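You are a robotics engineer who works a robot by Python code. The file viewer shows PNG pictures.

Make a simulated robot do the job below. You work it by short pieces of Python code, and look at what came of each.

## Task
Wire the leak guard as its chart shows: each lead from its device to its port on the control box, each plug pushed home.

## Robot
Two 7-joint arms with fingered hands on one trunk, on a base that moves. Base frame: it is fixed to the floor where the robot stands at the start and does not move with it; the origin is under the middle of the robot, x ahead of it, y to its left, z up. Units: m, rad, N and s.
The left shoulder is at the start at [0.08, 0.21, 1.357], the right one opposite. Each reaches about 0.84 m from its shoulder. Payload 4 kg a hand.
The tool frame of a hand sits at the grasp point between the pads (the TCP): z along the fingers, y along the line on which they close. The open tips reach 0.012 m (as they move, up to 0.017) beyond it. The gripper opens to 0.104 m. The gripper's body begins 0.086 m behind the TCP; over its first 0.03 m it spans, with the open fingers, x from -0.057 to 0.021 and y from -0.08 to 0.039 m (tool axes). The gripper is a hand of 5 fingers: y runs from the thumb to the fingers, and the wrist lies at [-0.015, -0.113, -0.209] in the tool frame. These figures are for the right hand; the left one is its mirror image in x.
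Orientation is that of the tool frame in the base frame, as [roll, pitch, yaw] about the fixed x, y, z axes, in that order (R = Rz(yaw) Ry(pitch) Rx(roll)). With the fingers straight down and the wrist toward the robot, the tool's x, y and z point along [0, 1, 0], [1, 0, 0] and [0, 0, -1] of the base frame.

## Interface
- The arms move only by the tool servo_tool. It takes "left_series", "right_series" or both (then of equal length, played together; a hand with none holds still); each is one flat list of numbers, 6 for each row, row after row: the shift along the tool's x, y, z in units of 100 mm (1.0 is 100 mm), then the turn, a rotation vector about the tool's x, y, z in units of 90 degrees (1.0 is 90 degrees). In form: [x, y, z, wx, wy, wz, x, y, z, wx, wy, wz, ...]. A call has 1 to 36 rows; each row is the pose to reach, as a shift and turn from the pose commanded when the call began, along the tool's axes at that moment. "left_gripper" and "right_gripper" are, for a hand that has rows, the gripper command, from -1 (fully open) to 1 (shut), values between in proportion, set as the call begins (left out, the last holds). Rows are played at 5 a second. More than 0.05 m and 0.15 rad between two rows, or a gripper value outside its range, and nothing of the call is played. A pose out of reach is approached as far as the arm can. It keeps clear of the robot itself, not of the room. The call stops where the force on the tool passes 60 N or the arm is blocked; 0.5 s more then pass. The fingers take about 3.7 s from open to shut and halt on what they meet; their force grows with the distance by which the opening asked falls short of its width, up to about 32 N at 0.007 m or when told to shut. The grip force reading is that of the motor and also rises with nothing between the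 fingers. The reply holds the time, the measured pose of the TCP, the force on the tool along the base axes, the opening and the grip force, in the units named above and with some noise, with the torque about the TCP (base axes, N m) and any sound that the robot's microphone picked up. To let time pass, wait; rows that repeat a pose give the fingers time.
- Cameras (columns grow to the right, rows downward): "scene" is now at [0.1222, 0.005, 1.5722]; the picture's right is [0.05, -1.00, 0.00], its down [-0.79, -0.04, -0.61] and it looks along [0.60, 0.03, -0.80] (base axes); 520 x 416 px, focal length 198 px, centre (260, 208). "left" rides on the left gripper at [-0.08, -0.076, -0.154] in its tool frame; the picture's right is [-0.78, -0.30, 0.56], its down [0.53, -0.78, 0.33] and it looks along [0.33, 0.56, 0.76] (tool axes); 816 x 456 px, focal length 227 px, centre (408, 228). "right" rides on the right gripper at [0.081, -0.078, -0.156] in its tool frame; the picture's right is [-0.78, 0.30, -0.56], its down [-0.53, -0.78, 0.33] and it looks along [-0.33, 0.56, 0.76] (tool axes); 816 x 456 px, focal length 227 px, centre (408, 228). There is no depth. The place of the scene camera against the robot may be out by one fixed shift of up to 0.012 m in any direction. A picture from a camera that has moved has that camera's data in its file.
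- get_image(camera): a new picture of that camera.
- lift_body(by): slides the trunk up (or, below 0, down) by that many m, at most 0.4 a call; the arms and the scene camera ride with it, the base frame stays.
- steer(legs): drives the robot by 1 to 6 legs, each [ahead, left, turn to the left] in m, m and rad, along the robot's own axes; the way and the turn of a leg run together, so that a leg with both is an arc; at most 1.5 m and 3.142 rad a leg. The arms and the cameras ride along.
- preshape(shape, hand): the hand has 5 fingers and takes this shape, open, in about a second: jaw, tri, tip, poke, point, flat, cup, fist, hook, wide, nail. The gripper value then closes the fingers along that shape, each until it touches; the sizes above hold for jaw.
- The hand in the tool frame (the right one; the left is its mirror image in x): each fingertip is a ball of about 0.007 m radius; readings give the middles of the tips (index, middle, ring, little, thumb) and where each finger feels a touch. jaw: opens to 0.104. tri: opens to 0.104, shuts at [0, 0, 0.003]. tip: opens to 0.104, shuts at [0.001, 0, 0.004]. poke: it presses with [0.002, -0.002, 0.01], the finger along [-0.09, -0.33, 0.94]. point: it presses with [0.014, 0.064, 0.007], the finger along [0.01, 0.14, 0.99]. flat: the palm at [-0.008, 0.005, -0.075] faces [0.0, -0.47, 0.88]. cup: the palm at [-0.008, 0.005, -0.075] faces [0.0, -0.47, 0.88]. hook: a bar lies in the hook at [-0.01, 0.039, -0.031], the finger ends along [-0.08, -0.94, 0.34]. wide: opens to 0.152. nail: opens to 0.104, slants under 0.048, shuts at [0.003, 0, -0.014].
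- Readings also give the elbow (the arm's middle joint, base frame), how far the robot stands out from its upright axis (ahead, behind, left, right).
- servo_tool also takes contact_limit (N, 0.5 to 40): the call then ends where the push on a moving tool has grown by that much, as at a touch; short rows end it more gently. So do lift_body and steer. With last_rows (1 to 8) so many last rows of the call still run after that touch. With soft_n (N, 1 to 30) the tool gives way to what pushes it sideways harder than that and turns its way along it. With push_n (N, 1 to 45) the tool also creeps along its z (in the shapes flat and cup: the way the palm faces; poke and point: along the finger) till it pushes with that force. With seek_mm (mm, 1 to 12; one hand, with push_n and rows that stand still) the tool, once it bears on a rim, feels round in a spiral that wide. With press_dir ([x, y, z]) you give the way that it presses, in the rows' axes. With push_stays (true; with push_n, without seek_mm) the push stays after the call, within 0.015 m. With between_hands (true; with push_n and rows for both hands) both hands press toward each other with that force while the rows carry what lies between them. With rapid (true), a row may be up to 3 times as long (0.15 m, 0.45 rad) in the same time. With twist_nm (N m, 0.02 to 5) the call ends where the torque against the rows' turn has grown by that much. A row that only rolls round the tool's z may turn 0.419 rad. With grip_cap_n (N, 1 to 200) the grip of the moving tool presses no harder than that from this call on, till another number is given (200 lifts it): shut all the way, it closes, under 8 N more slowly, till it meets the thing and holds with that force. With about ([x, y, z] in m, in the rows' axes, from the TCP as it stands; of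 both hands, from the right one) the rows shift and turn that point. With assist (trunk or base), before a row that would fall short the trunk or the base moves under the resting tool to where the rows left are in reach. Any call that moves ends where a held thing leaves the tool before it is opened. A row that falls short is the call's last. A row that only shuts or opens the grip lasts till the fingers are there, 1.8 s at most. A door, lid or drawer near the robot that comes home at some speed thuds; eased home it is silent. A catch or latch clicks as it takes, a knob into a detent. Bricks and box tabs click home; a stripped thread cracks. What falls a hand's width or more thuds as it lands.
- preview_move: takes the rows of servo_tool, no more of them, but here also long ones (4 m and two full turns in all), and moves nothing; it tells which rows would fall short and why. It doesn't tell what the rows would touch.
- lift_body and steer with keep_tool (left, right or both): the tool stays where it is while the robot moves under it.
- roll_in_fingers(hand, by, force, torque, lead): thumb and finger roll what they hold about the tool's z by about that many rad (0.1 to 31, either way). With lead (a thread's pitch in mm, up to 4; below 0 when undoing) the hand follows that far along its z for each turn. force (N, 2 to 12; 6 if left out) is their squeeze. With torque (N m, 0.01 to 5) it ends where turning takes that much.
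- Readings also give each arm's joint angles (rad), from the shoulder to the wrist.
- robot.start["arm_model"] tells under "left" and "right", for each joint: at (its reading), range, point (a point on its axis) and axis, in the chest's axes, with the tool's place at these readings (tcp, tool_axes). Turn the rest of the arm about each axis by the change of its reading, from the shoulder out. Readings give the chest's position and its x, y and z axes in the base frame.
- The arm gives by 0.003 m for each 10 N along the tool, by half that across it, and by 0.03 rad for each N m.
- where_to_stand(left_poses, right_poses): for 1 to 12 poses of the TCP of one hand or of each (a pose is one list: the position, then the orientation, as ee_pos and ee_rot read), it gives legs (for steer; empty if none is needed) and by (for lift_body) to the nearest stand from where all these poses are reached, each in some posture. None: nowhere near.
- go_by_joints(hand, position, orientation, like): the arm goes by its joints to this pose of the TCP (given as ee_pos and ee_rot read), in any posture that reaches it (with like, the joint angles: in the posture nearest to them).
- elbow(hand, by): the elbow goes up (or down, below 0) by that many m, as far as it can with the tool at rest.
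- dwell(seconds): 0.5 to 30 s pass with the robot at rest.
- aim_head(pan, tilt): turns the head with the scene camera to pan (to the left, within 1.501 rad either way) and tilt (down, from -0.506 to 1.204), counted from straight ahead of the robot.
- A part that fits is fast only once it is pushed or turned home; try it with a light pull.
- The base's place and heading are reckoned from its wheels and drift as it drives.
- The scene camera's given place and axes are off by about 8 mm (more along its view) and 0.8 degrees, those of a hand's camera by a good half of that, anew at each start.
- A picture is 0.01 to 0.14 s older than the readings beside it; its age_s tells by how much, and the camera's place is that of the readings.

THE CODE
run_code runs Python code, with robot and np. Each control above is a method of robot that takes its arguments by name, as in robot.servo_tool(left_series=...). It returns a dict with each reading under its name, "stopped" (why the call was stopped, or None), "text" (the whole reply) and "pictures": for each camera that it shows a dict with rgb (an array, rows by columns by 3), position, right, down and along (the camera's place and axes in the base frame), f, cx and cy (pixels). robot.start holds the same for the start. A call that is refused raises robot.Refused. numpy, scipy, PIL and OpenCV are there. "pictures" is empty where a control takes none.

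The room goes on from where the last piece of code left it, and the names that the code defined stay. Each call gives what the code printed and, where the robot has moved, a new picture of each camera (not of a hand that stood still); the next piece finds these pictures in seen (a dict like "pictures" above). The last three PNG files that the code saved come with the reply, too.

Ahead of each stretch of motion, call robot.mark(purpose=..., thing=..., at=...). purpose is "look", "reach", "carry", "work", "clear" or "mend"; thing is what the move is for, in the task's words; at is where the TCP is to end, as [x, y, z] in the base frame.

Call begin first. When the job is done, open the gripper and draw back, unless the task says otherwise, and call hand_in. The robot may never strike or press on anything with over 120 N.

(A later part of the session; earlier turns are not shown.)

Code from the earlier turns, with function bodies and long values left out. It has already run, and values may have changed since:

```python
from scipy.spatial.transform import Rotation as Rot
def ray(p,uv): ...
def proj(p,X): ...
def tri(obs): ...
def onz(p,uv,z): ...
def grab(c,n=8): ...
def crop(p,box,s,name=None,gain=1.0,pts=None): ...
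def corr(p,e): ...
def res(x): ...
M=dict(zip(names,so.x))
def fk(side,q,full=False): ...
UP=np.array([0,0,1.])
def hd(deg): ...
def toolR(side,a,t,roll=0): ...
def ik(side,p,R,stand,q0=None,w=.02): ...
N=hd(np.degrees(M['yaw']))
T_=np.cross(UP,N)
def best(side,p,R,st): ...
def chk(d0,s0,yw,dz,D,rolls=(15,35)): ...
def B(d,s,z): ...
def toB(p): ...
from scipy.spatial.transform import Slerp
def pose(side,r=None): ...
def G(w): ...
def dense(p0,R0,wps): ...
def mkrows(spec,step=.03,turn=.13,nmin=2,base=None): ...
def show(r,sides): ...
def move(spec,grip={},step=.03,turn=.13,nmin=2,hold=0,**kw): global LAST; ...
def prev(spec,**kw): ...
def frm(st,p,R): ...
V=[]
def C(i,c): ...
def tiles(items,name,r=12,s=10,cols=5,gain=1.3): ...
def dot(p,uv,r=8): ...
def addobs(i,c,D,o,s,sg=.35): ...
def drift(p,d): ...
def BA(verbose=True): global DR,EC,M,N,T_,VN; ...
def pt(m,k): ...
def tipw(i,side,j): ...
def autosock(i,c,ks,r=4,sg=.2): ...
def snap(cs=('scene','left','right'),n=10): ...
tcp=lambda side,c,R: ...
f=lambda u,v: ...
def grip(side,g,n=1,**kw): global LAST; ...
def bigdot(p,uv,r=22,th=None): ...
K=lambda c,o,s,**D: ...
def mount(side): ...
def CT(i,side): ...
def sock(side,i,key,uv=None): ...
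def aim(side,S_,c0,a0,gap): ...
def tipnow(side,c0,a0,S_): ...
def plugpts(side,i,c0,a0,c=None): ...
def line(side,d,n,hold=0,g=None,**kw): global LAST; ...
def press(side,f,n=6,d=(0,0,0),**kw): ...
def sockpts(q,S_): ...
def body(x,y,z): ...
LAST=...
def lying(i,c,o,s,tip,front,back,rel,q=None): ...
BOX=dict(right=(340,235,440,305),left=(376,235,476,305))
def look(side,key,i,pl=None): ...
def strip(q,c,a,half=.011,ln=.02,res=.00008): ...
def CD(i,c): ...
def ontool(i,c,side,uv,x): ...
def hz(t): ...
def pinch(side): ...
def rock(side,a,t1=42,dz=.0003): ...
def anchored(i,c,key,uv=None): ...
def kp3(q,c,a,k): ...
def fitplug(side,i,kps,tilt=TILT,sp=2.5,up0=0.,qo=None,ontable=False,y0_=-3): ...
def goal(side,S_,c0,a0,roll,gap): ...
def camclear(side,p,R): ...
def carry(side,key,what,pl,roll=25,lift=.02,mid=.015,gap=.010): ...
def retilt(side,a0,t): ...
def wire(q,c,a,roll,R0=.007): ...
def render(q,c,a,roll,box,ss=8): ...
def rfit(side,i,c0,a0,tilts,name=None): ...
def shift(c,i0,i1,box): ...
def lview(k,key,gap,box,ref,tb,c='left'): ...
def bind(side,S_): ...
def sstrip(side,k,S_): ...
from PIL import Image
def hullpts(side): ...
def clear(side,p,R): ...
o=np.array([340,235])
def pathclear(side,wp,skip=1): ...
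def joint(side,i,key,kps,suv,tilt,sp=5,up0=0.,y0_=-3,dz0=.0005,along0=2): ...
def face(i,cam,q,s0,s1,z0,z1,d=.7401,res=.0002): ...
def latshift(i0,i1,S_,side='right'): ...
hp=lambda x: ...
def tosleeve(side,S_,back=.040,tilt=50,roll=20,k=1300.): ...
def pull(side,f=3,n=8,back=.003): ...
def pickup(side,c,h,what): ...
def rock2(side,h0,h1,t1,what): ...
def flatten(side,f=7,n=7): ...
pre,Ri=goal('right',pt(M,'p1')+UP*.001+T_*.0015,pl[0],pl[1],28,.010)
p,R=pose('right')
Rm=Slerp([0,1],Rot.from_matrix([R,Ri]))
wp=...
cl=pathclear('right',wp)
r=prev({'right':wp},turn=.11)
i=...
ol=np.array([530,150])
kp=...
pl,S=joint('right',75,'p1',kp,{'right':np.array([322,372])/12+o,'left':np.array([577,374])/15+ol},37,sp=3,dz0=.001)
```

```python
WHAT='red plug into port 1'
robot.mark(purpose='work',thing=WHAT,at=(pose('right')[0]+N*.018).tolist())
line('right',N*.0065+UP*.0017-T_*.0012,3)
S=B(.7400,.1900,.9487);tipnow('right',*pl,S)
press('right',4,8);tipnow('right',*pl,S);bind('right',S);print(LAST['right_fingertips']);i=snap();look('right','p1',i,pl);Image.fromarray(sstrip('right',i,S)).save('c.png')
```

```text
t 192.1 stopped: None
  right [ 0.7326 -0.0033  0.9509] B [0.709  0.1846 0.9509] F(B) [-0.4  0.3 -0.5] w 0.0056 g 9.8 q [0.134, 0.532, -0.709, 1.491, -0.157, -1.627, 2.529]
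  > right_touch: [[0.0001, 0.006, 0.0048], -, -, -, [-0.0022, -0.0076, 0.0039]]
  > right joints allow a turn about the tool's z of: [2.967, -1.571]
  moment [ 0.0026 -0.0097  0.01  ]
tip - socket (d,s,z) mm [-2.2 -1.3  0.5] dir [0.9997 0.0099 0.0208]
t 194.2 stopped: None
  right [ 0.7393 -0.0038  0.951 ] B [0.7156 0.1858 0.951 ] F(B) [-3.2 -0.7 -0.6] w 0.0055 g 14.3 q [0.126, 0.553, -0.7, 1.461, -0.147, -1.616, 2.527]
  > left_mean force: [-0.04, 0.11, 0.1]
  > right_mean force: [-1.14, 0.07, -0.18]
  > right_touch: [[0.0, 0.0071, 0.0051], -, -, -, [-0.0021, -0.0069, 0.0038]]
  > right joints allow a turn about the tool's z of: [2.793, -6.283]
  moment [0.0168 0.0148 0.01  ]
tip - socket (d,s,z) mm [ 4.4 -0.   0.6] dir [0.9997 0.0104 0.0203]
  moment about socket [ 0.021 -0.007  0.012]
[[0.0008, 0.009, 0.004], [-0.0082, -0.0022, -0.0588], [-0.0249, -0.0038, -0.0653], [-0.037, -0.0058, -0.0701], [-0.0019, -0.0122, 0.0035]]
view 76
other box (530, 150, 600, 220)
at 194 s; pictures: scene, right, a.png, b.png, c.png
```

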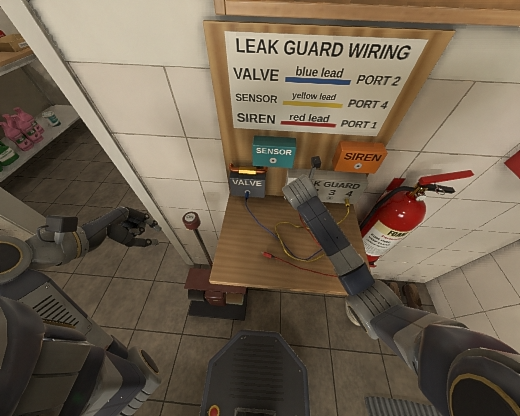

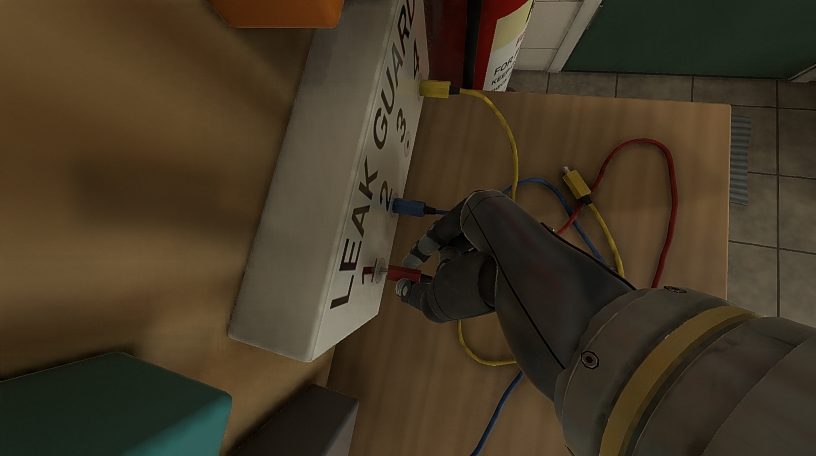

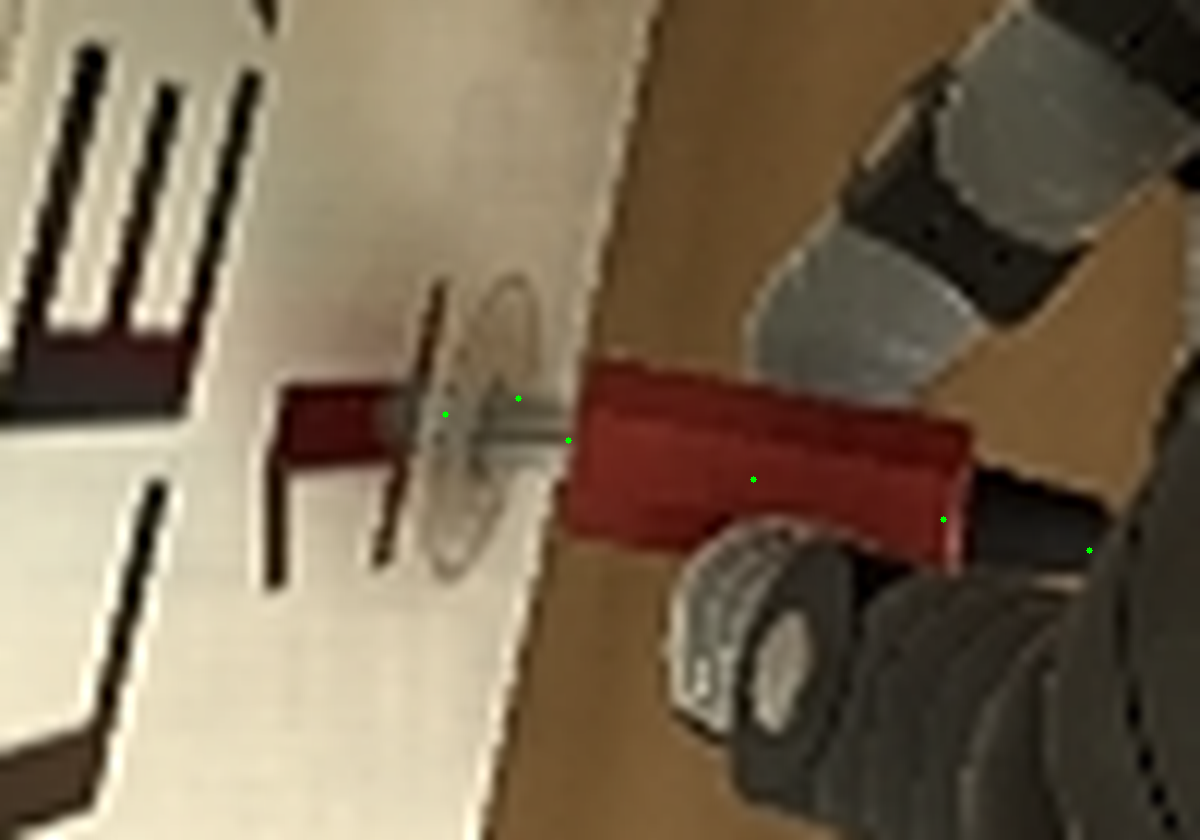

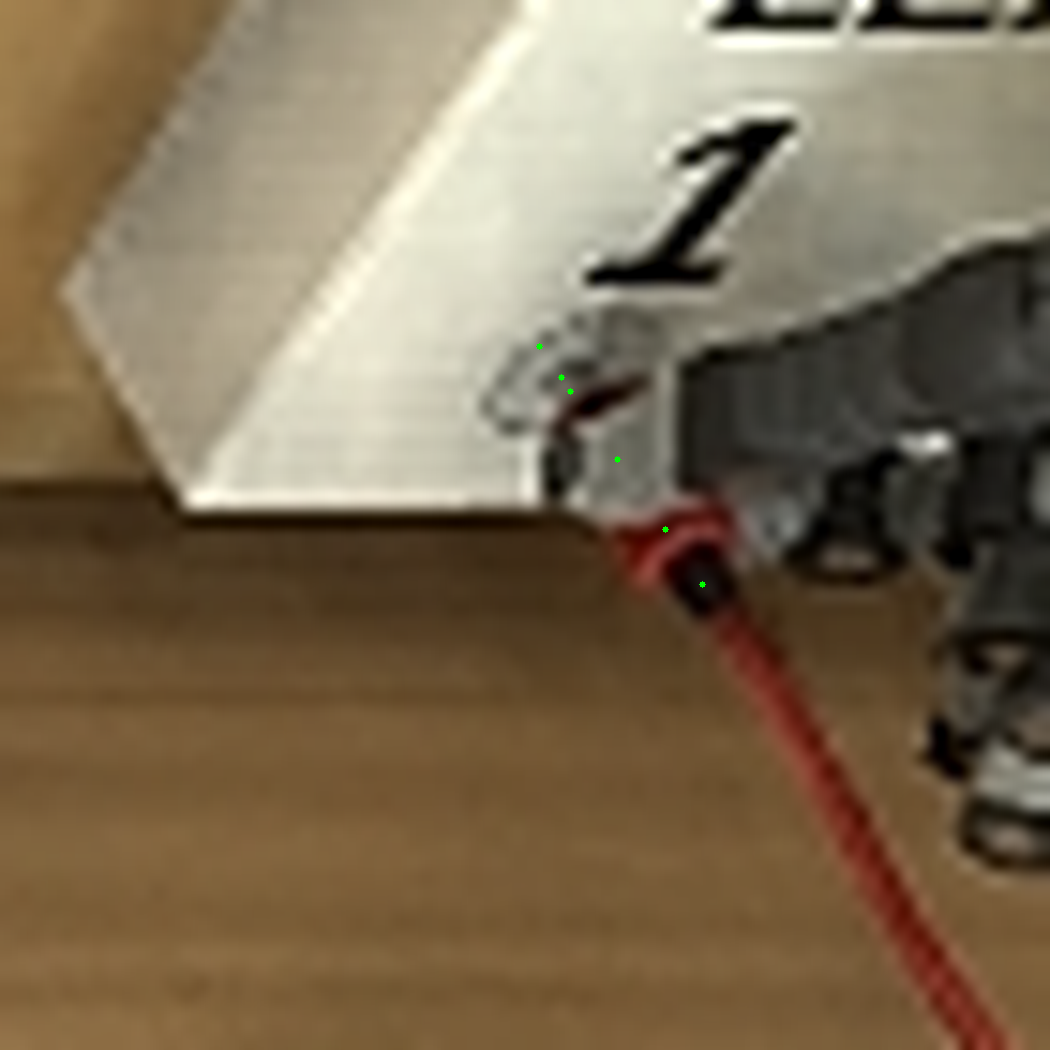

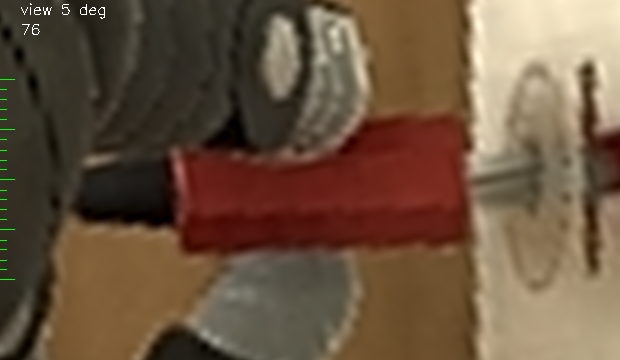

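```python
press('right',10,7,d=T_*.0012);tipnow('right',*pl,S);bind('right',S);print(LAST['right_fingertips']);i=snap();look('right','p1',i,pl);Image.fromarray(sstrip('right',i,S)).save('c.png')
```

```text
t 195.9 stopped: None
  right [ 0.7416 -0.0047  0.9494] B [0.718  0.1855 0.9494] F(B) [-9.2 -2.1 -0.4] w 0.0061 g 14.2 q [0.117, 0.567, -0.693, 1.436, -0.138, -1.613, 2.529]
  > left_mean force: [0.05, -0.07, 0.18]
  > right_mean force: [-7.3, 0.6, -0.31]
  > right_touch: [[0.0031, 0.0069, 0.0047], -, -, -, [-0.0021, -0.0055, 0.0037]]
  > right joints allow a turn about the tool's z of: [2.793, -6.283]
  moment [-0.0012  0.0825 -0.04  ]
tip - socket (d,s,z) mm [ 6.9 -0.4 -1.1] dir [0.9999 0.0078 0.0147]
  moment about socket [ 0.002  0.067 -0.034]
[[0.0054, 0.0112, 0.0043], [-0.0082, -0.0022, -0.0588], [-0.0249, -0.0038, -0.0653], [-0.037, -0.0058, -0.0701], [-0.0016, -0.0111, 0.003]]
view 77
other box (530, 150, 600, 220)
at 196 s; pictures: scene, a.png, b.png, c.png
```

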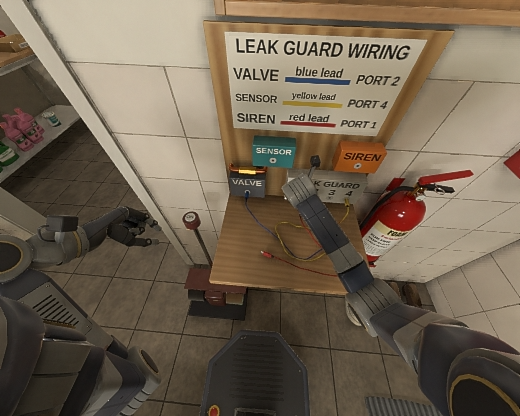

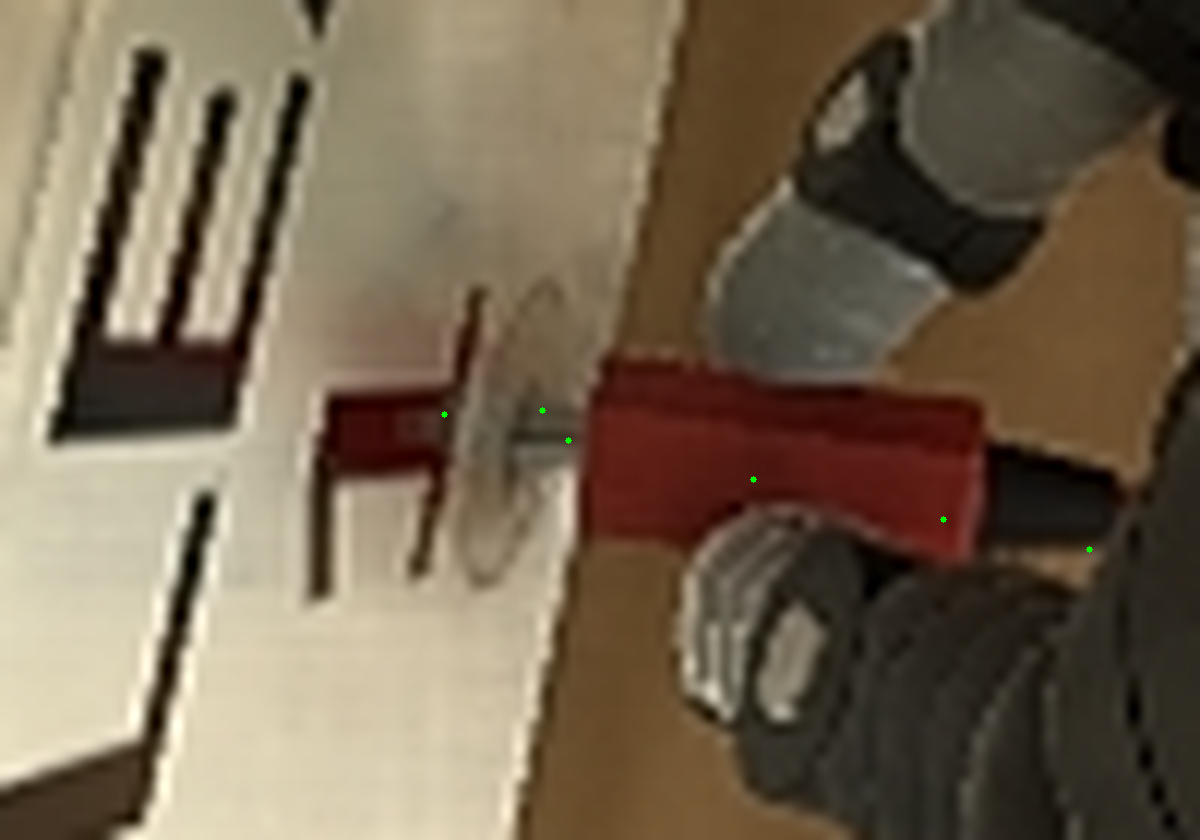

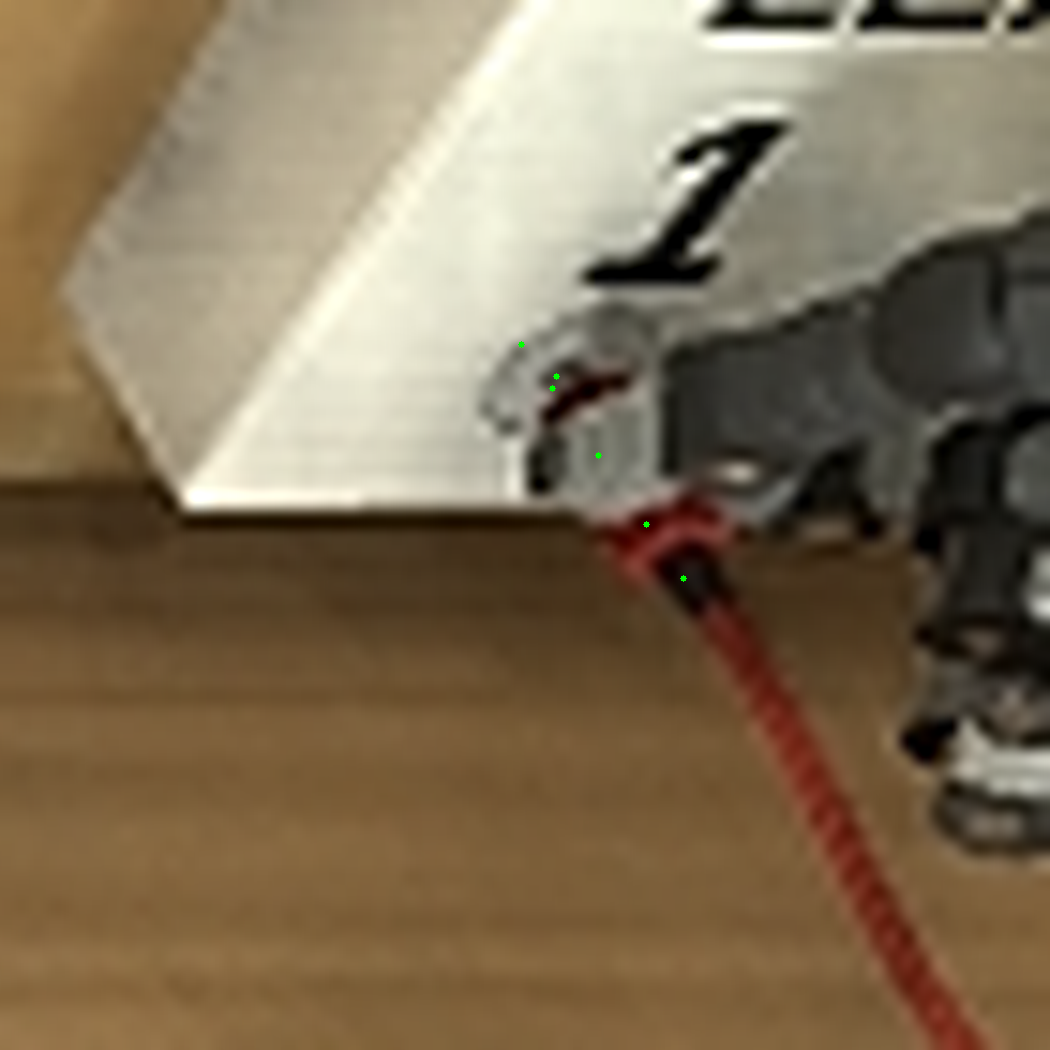

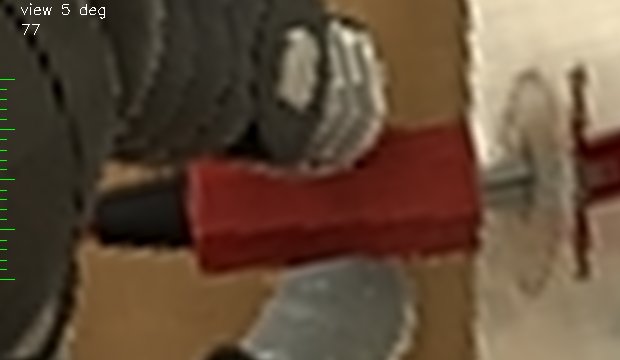

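```python
p,R=pose('right');line('right',T_*.0028+UP*.0014,3,hold=4,push_n=12,press_dir=(R.T@N).tolist());tipnow('right',*pl,S);bind('right',S);print(LAST['right_fingertips']);i=snap();look('right','p1',i,pl);Image.fromarray(sstrip('right',i,S)).save('c.png')
```

```text
t 197.8 stopped: None
  right [ 0.7485 -0.0072  0.9553] B [0.7253 0.1849 0.9553] F(B) [-0.8 -3.7  4.8] w 0.0054 g 14.2 q [0.11, 0.585, -0.688, 1.428, -0.14, -1.613, 2.534]
  > left_mean force: [0.19, -0.1, 0.03]
  > right_mean force: [-7.51, -3.04, 2.02]
  > right_touch: [-, -, -, -, [0.0017, -0.0036, 0.006]]
  > right joints allow a turn about the tool's z of: [2.793, -6.283]
  moment [ 0.0077 -0.029  -0.03  ]
tip - socket (d,s,z) mm [14.2 -1.2  5.1] dir [0.9997 0.003  0.0261]
  moment about socket [0.008 0.036 0.021]
[[0.0058, 0.0048, 0.0033], [-0.0082, -0.0022, -0.0588], [-0.0249, -0.0038, -0.0653], [-0.037, -0.0058, -0.0701], [0.0048, -0.0043, 0.0002]]
view 78
other box (530, 150, 600, 220)
at 198 s; pictures: scene, right, a.png, b.png, c.png
```

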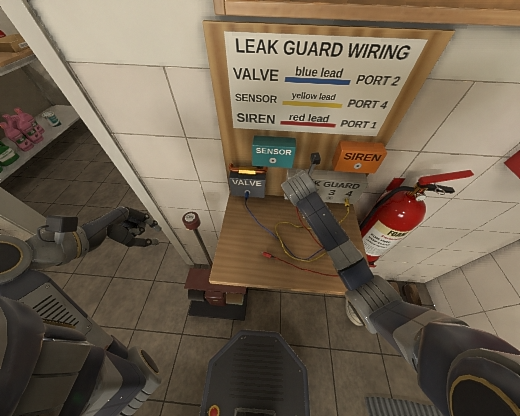

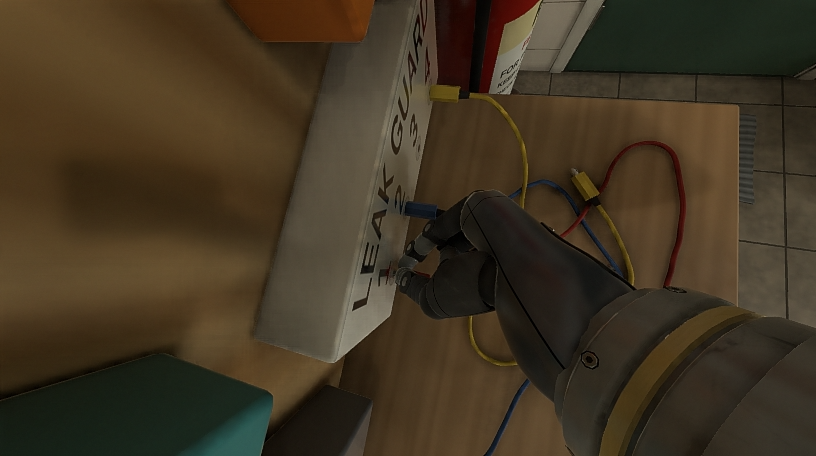

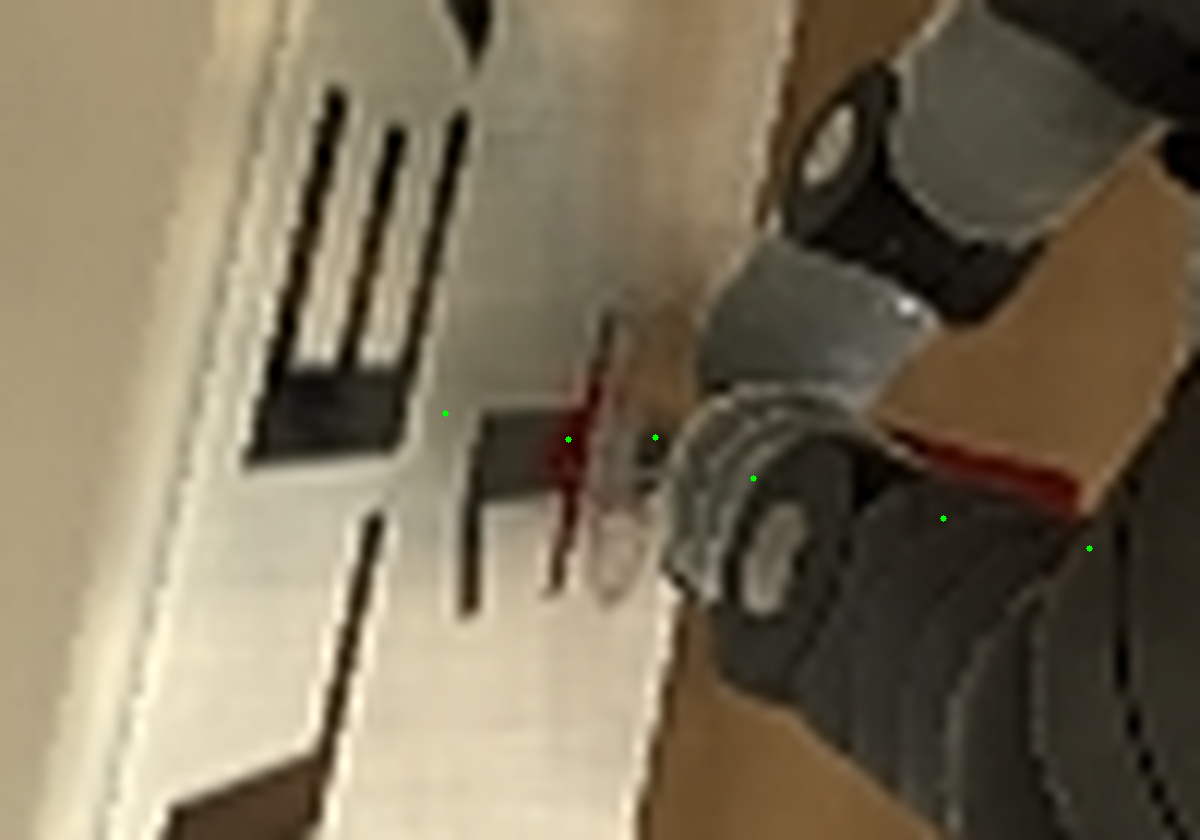

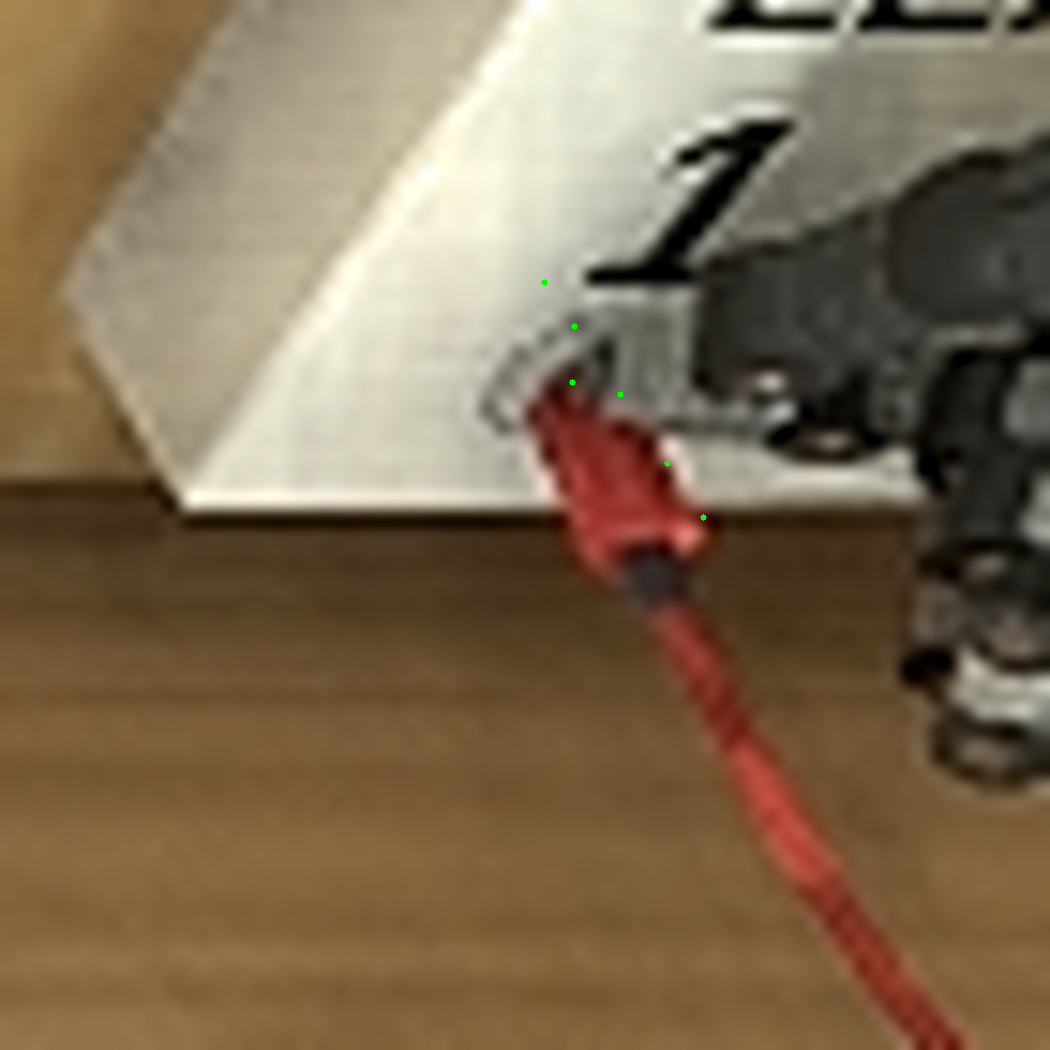

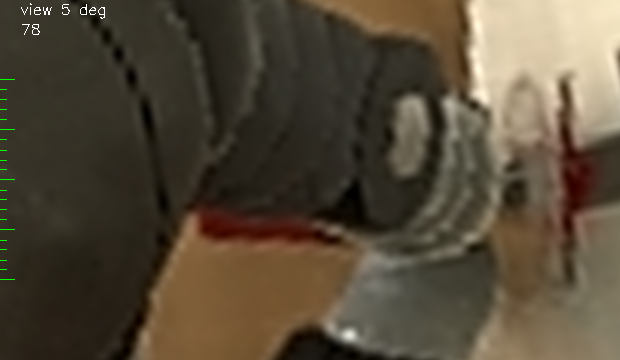

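```python
Rs=toolR('right',N,50,19);ps=tcp('right',S-N*.0405-UP*.004+T_*.0012,Rs)
robot.mark(purpose='mend',thing=WHAT,at=ps.tolist())
line('right',UP*.006-T_*.003,1)
p,R=pose('right');Rm=Slerp([0,1],Rot.from_matrix([R,Rs]))
if np.linalg.norm(LAST['right_force'])<2:
    move({'right':[(p-N*.016+UP*.001,Rm(.45).as_matrix()),(ps+UP*.006,Rm(.9).as_matrix()),(ps,Rs)]},grip={'right':G(.018)},step=.008,turn=.1)
    print('pinch - socket',np.round(toB(pinch('right')-S)*1000,1))
i=snap();look('right','p1',i);Image.fromarray(sstrip('right',i,S)).save('c.png')
```

```text
t 198.9 stopped: None
  right [ 0.7472 -0.0073  0.9587] B [0.7241 0.1845 0.9587] F(B) [ 1.  -3.  -0.3] w 0.0056 g 6.7 q [0.113, 0.588, -0.684, 1.438, -0.134, -1.623, 2.522]
  > right_touch: [[-0.0021, 0.0065, 0.0079], -, -, -, -]
  > right joints allow a turn about the tool's z of: [2.793, -6.283]
  moment [-0.029  -0.0077 -0.03  ]
view 79
other box (530, 150, 600, 220)
at 199 s; pictures: scene, a.png, b.png, c.png
```

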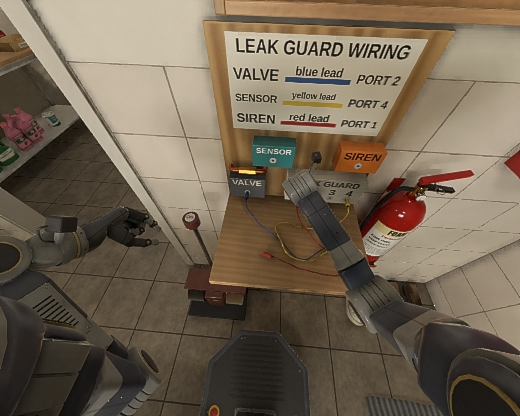

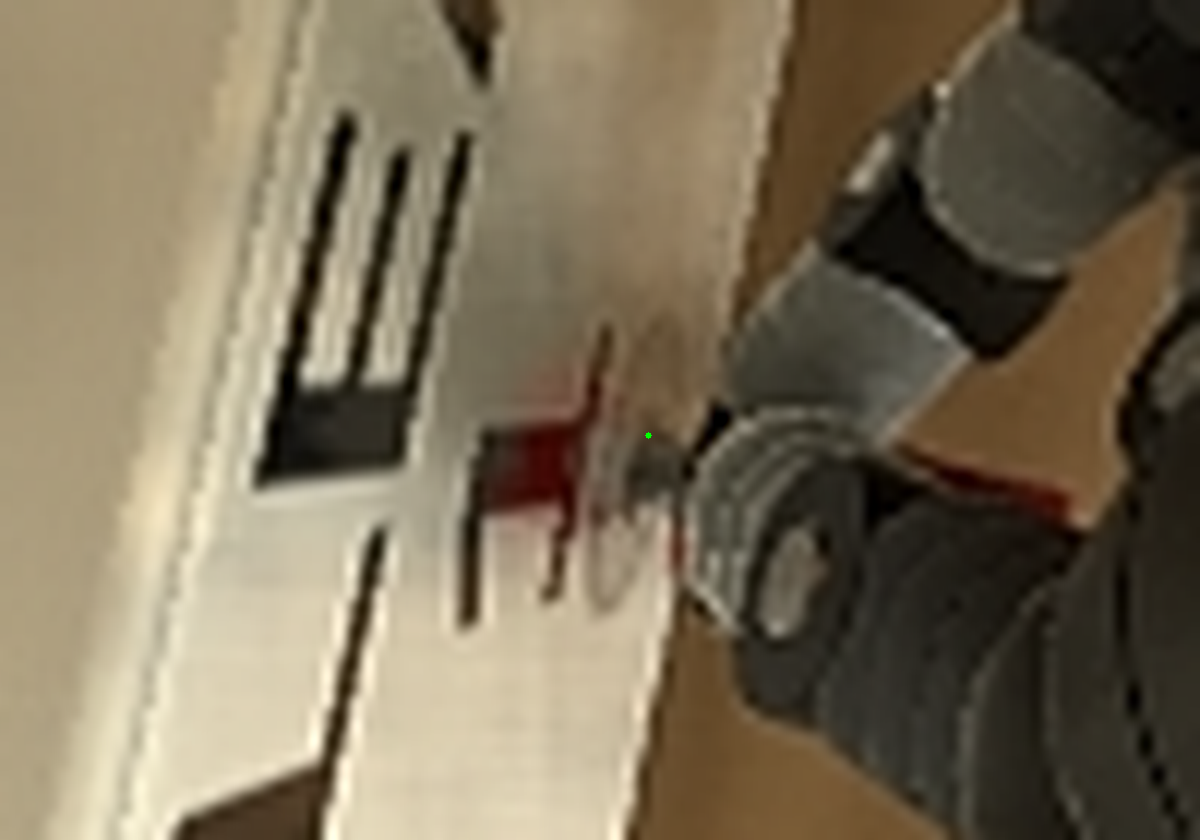

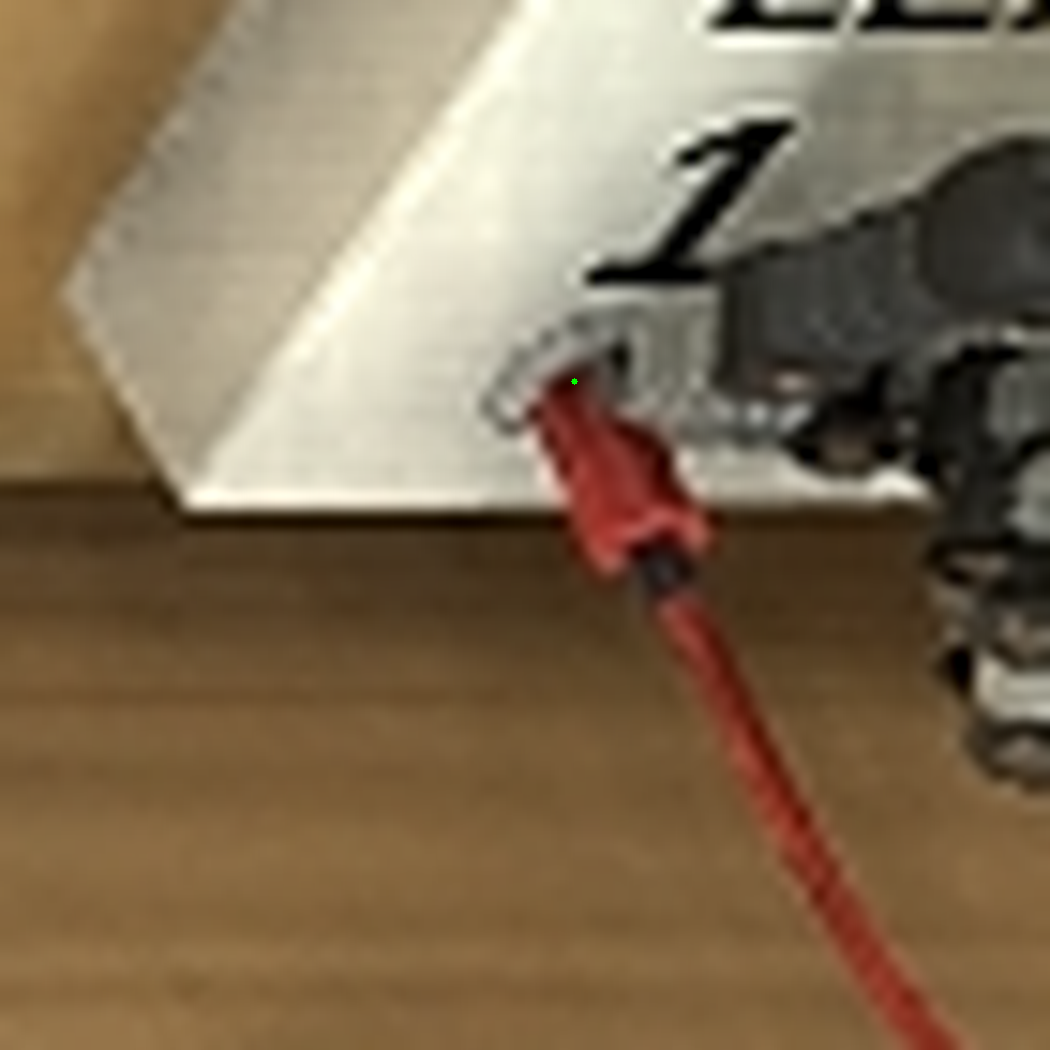

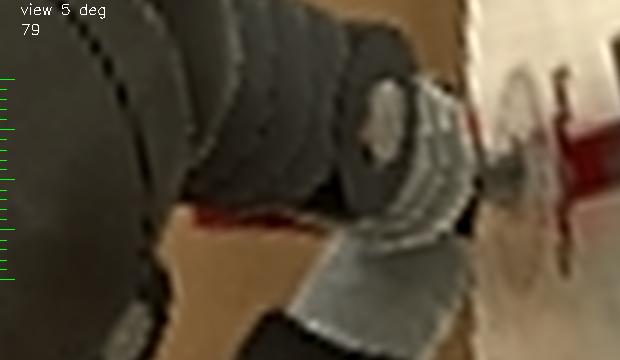

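```python
grip('right',G(.018))
p,R=pose('right');Rm=Slerp([0,1],Rot.from_matrix([R,Rs]))
if np.linalg.norm(LAST['right_force'])<2:
    move({'right':[(p-N*.016+T_*.002,Rm(.55).as_matrix()),(ps,Rs)]},step=.008,turn=.1)
    print('pinch - socket',np.round(toB(pinch('right')-S)*1000,1))
i=snap();look('right','p1',i);Image.fromarray(sstrip('right',i,S)).save('c.png')
```

```text
t 200.6 stopped: None
  right [ 0.7473 -0.0057  0.9579] B [0.7238 0.186  0.9579] F(B) [-0.5 -1.   0.2] w 0.0184 g 0.1 q [0.112, 0.588, -0.684, 1.436, -0.131, -1.621, 2.522]
  > left_mean force: [0.05, -0.03, -0.15]
  > right_mean force: [0.13, -0.98, 0.28]
  > right joints allow a turn about the tool's z of: [2.793, -6.283]
[[0.0006, 0.0151, 0.0039], [-0.0076, -0.0037, -0.047], [-0.0249, -0.0075, -0.0559], [-0.0372, -0.0076, -0.0614], [0.0008, -0.0168, 0.003]]
t 202.2 stopped: None
  right [0.7225 0.0042 0.9458] B [0.6973 0.1892 0.9458] F(B) [-0.4 -0.6 -0.1] w 0.0179 g 0.0 q [0.103, 0.419, -0.824, 1.499, -0.489, -1.555, 2.695]
  > right joints allow a turn about the tool's z of: [3.316, -1.571]
  err right [ 0.6  0.2 -0.5] [-0.07 -0.16 -0.18]
pinch - socket [-40.    1.6  -4.5]
view 80
other box (530, 150, 600, 220)
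at 202 s; pictures: scene, right, a.png, b.png, c.png
```

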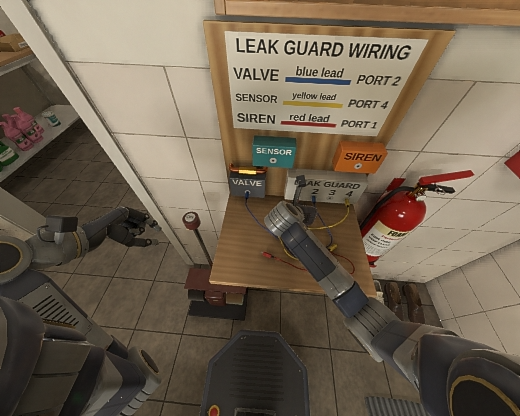

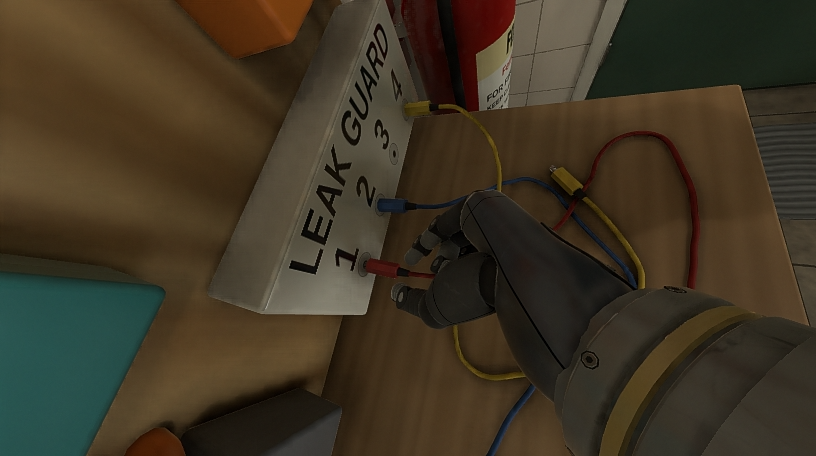

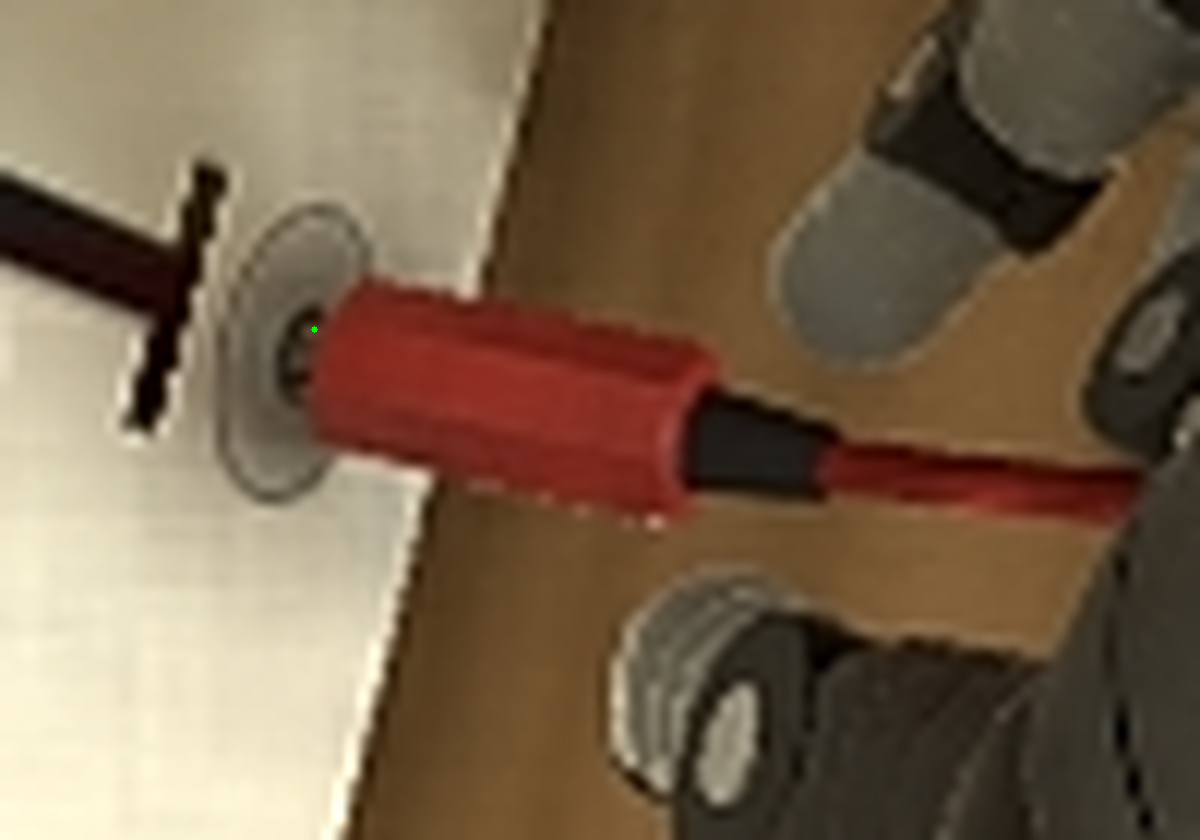

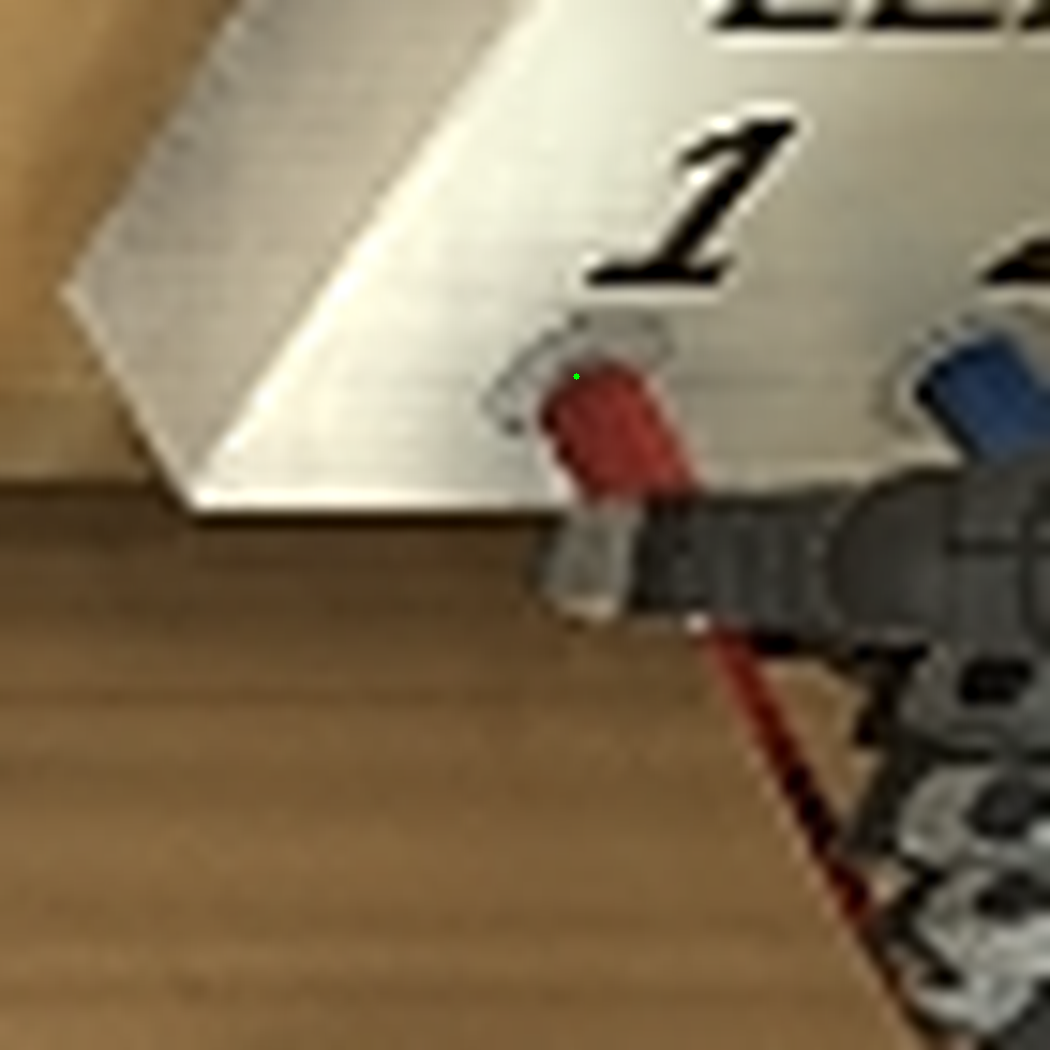

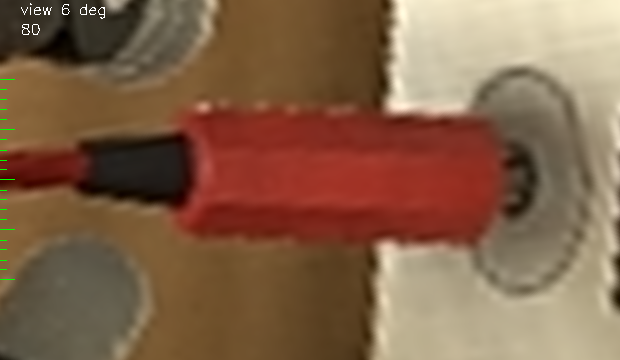

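```python
robot.mark(purpose='work',thing=WHAT,at=(pose('right')[0]+N*.008+UP*.004).tolist())
line('right',-T_*.0012-N*.0005,1,hold=2,g=1,grip_cap_n=8)
if LAST['right_grip_force']<4: grip('right',1,2)
line('right',UP*.0038-T_*.0019+N*.001,2);print(LAST['right_fingertips']);print('pinch - socket',np.round(toB(pinch('right')-S)*1000,1));bind('right',S)
i=snap();look('right','p1',i);Image.fromarray(sstrip('right',i,S)).save('c.png')
```

```text
t 203.3 stopped: None
  right [0.7218 0.004  0.947 ] B [0.6967 0.1889 0.947 ] F(B) [-0.8 -0.2 -0.1] w 0.0 g 7.1 q [0.106, 0.414, -0.824, 1.506, -0.492, -1.557, 2.691]
  > left_mean force: [-0.1, -0.1, -0.17]
  > right_mean force: [-0.21, -0.32, 0.3]
  > right_touch: [[0.0006, 0.0029, 0.005], -, -, -, [-0.0004, -0.0021, 0.0049]]
  > right joints allow a turn about the tool's z of: [3.316, -1.571]
  moment [-0.0077  0.029   0.01  ]
t 204.1 stopped: None
  right [0.7212 0.0014 0.9505] B [0.6968 0.1862 0.9505] F(B) [-2.2 -0.5 -0.7] w 0.0 g 7.4 q [0.112, 0.415, -0.82, 1.513, -0.487, -1.56, 2.681]
  > right_touch: [[0.0011, 0.0029, 0.0052], -, -, -, [-0.0003, -0.0034, 0.0057]]
  > right joints allow a turn about the tool's z of: [3.316, -1.571]
  moment [ 0.0116  0.0341 -0.01  ]
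[[0.0018, 0.0065, 0.0051], [-0.0088, -0.0043, -0.0549], [-0.0249, -0.0073, -0.0629], [-0.0363, -0.007, -0.0682], [-0.0002, -0.0095, 0.0029]]
pinch - socket [-40.6  -1.5   0.2]
  moment about socket [ 0.015 -0.     0.003]
view 81
other box (530, 150, 600, 220)
at 204 s; pictures: scene, right, a.png, b.png, c.png
```

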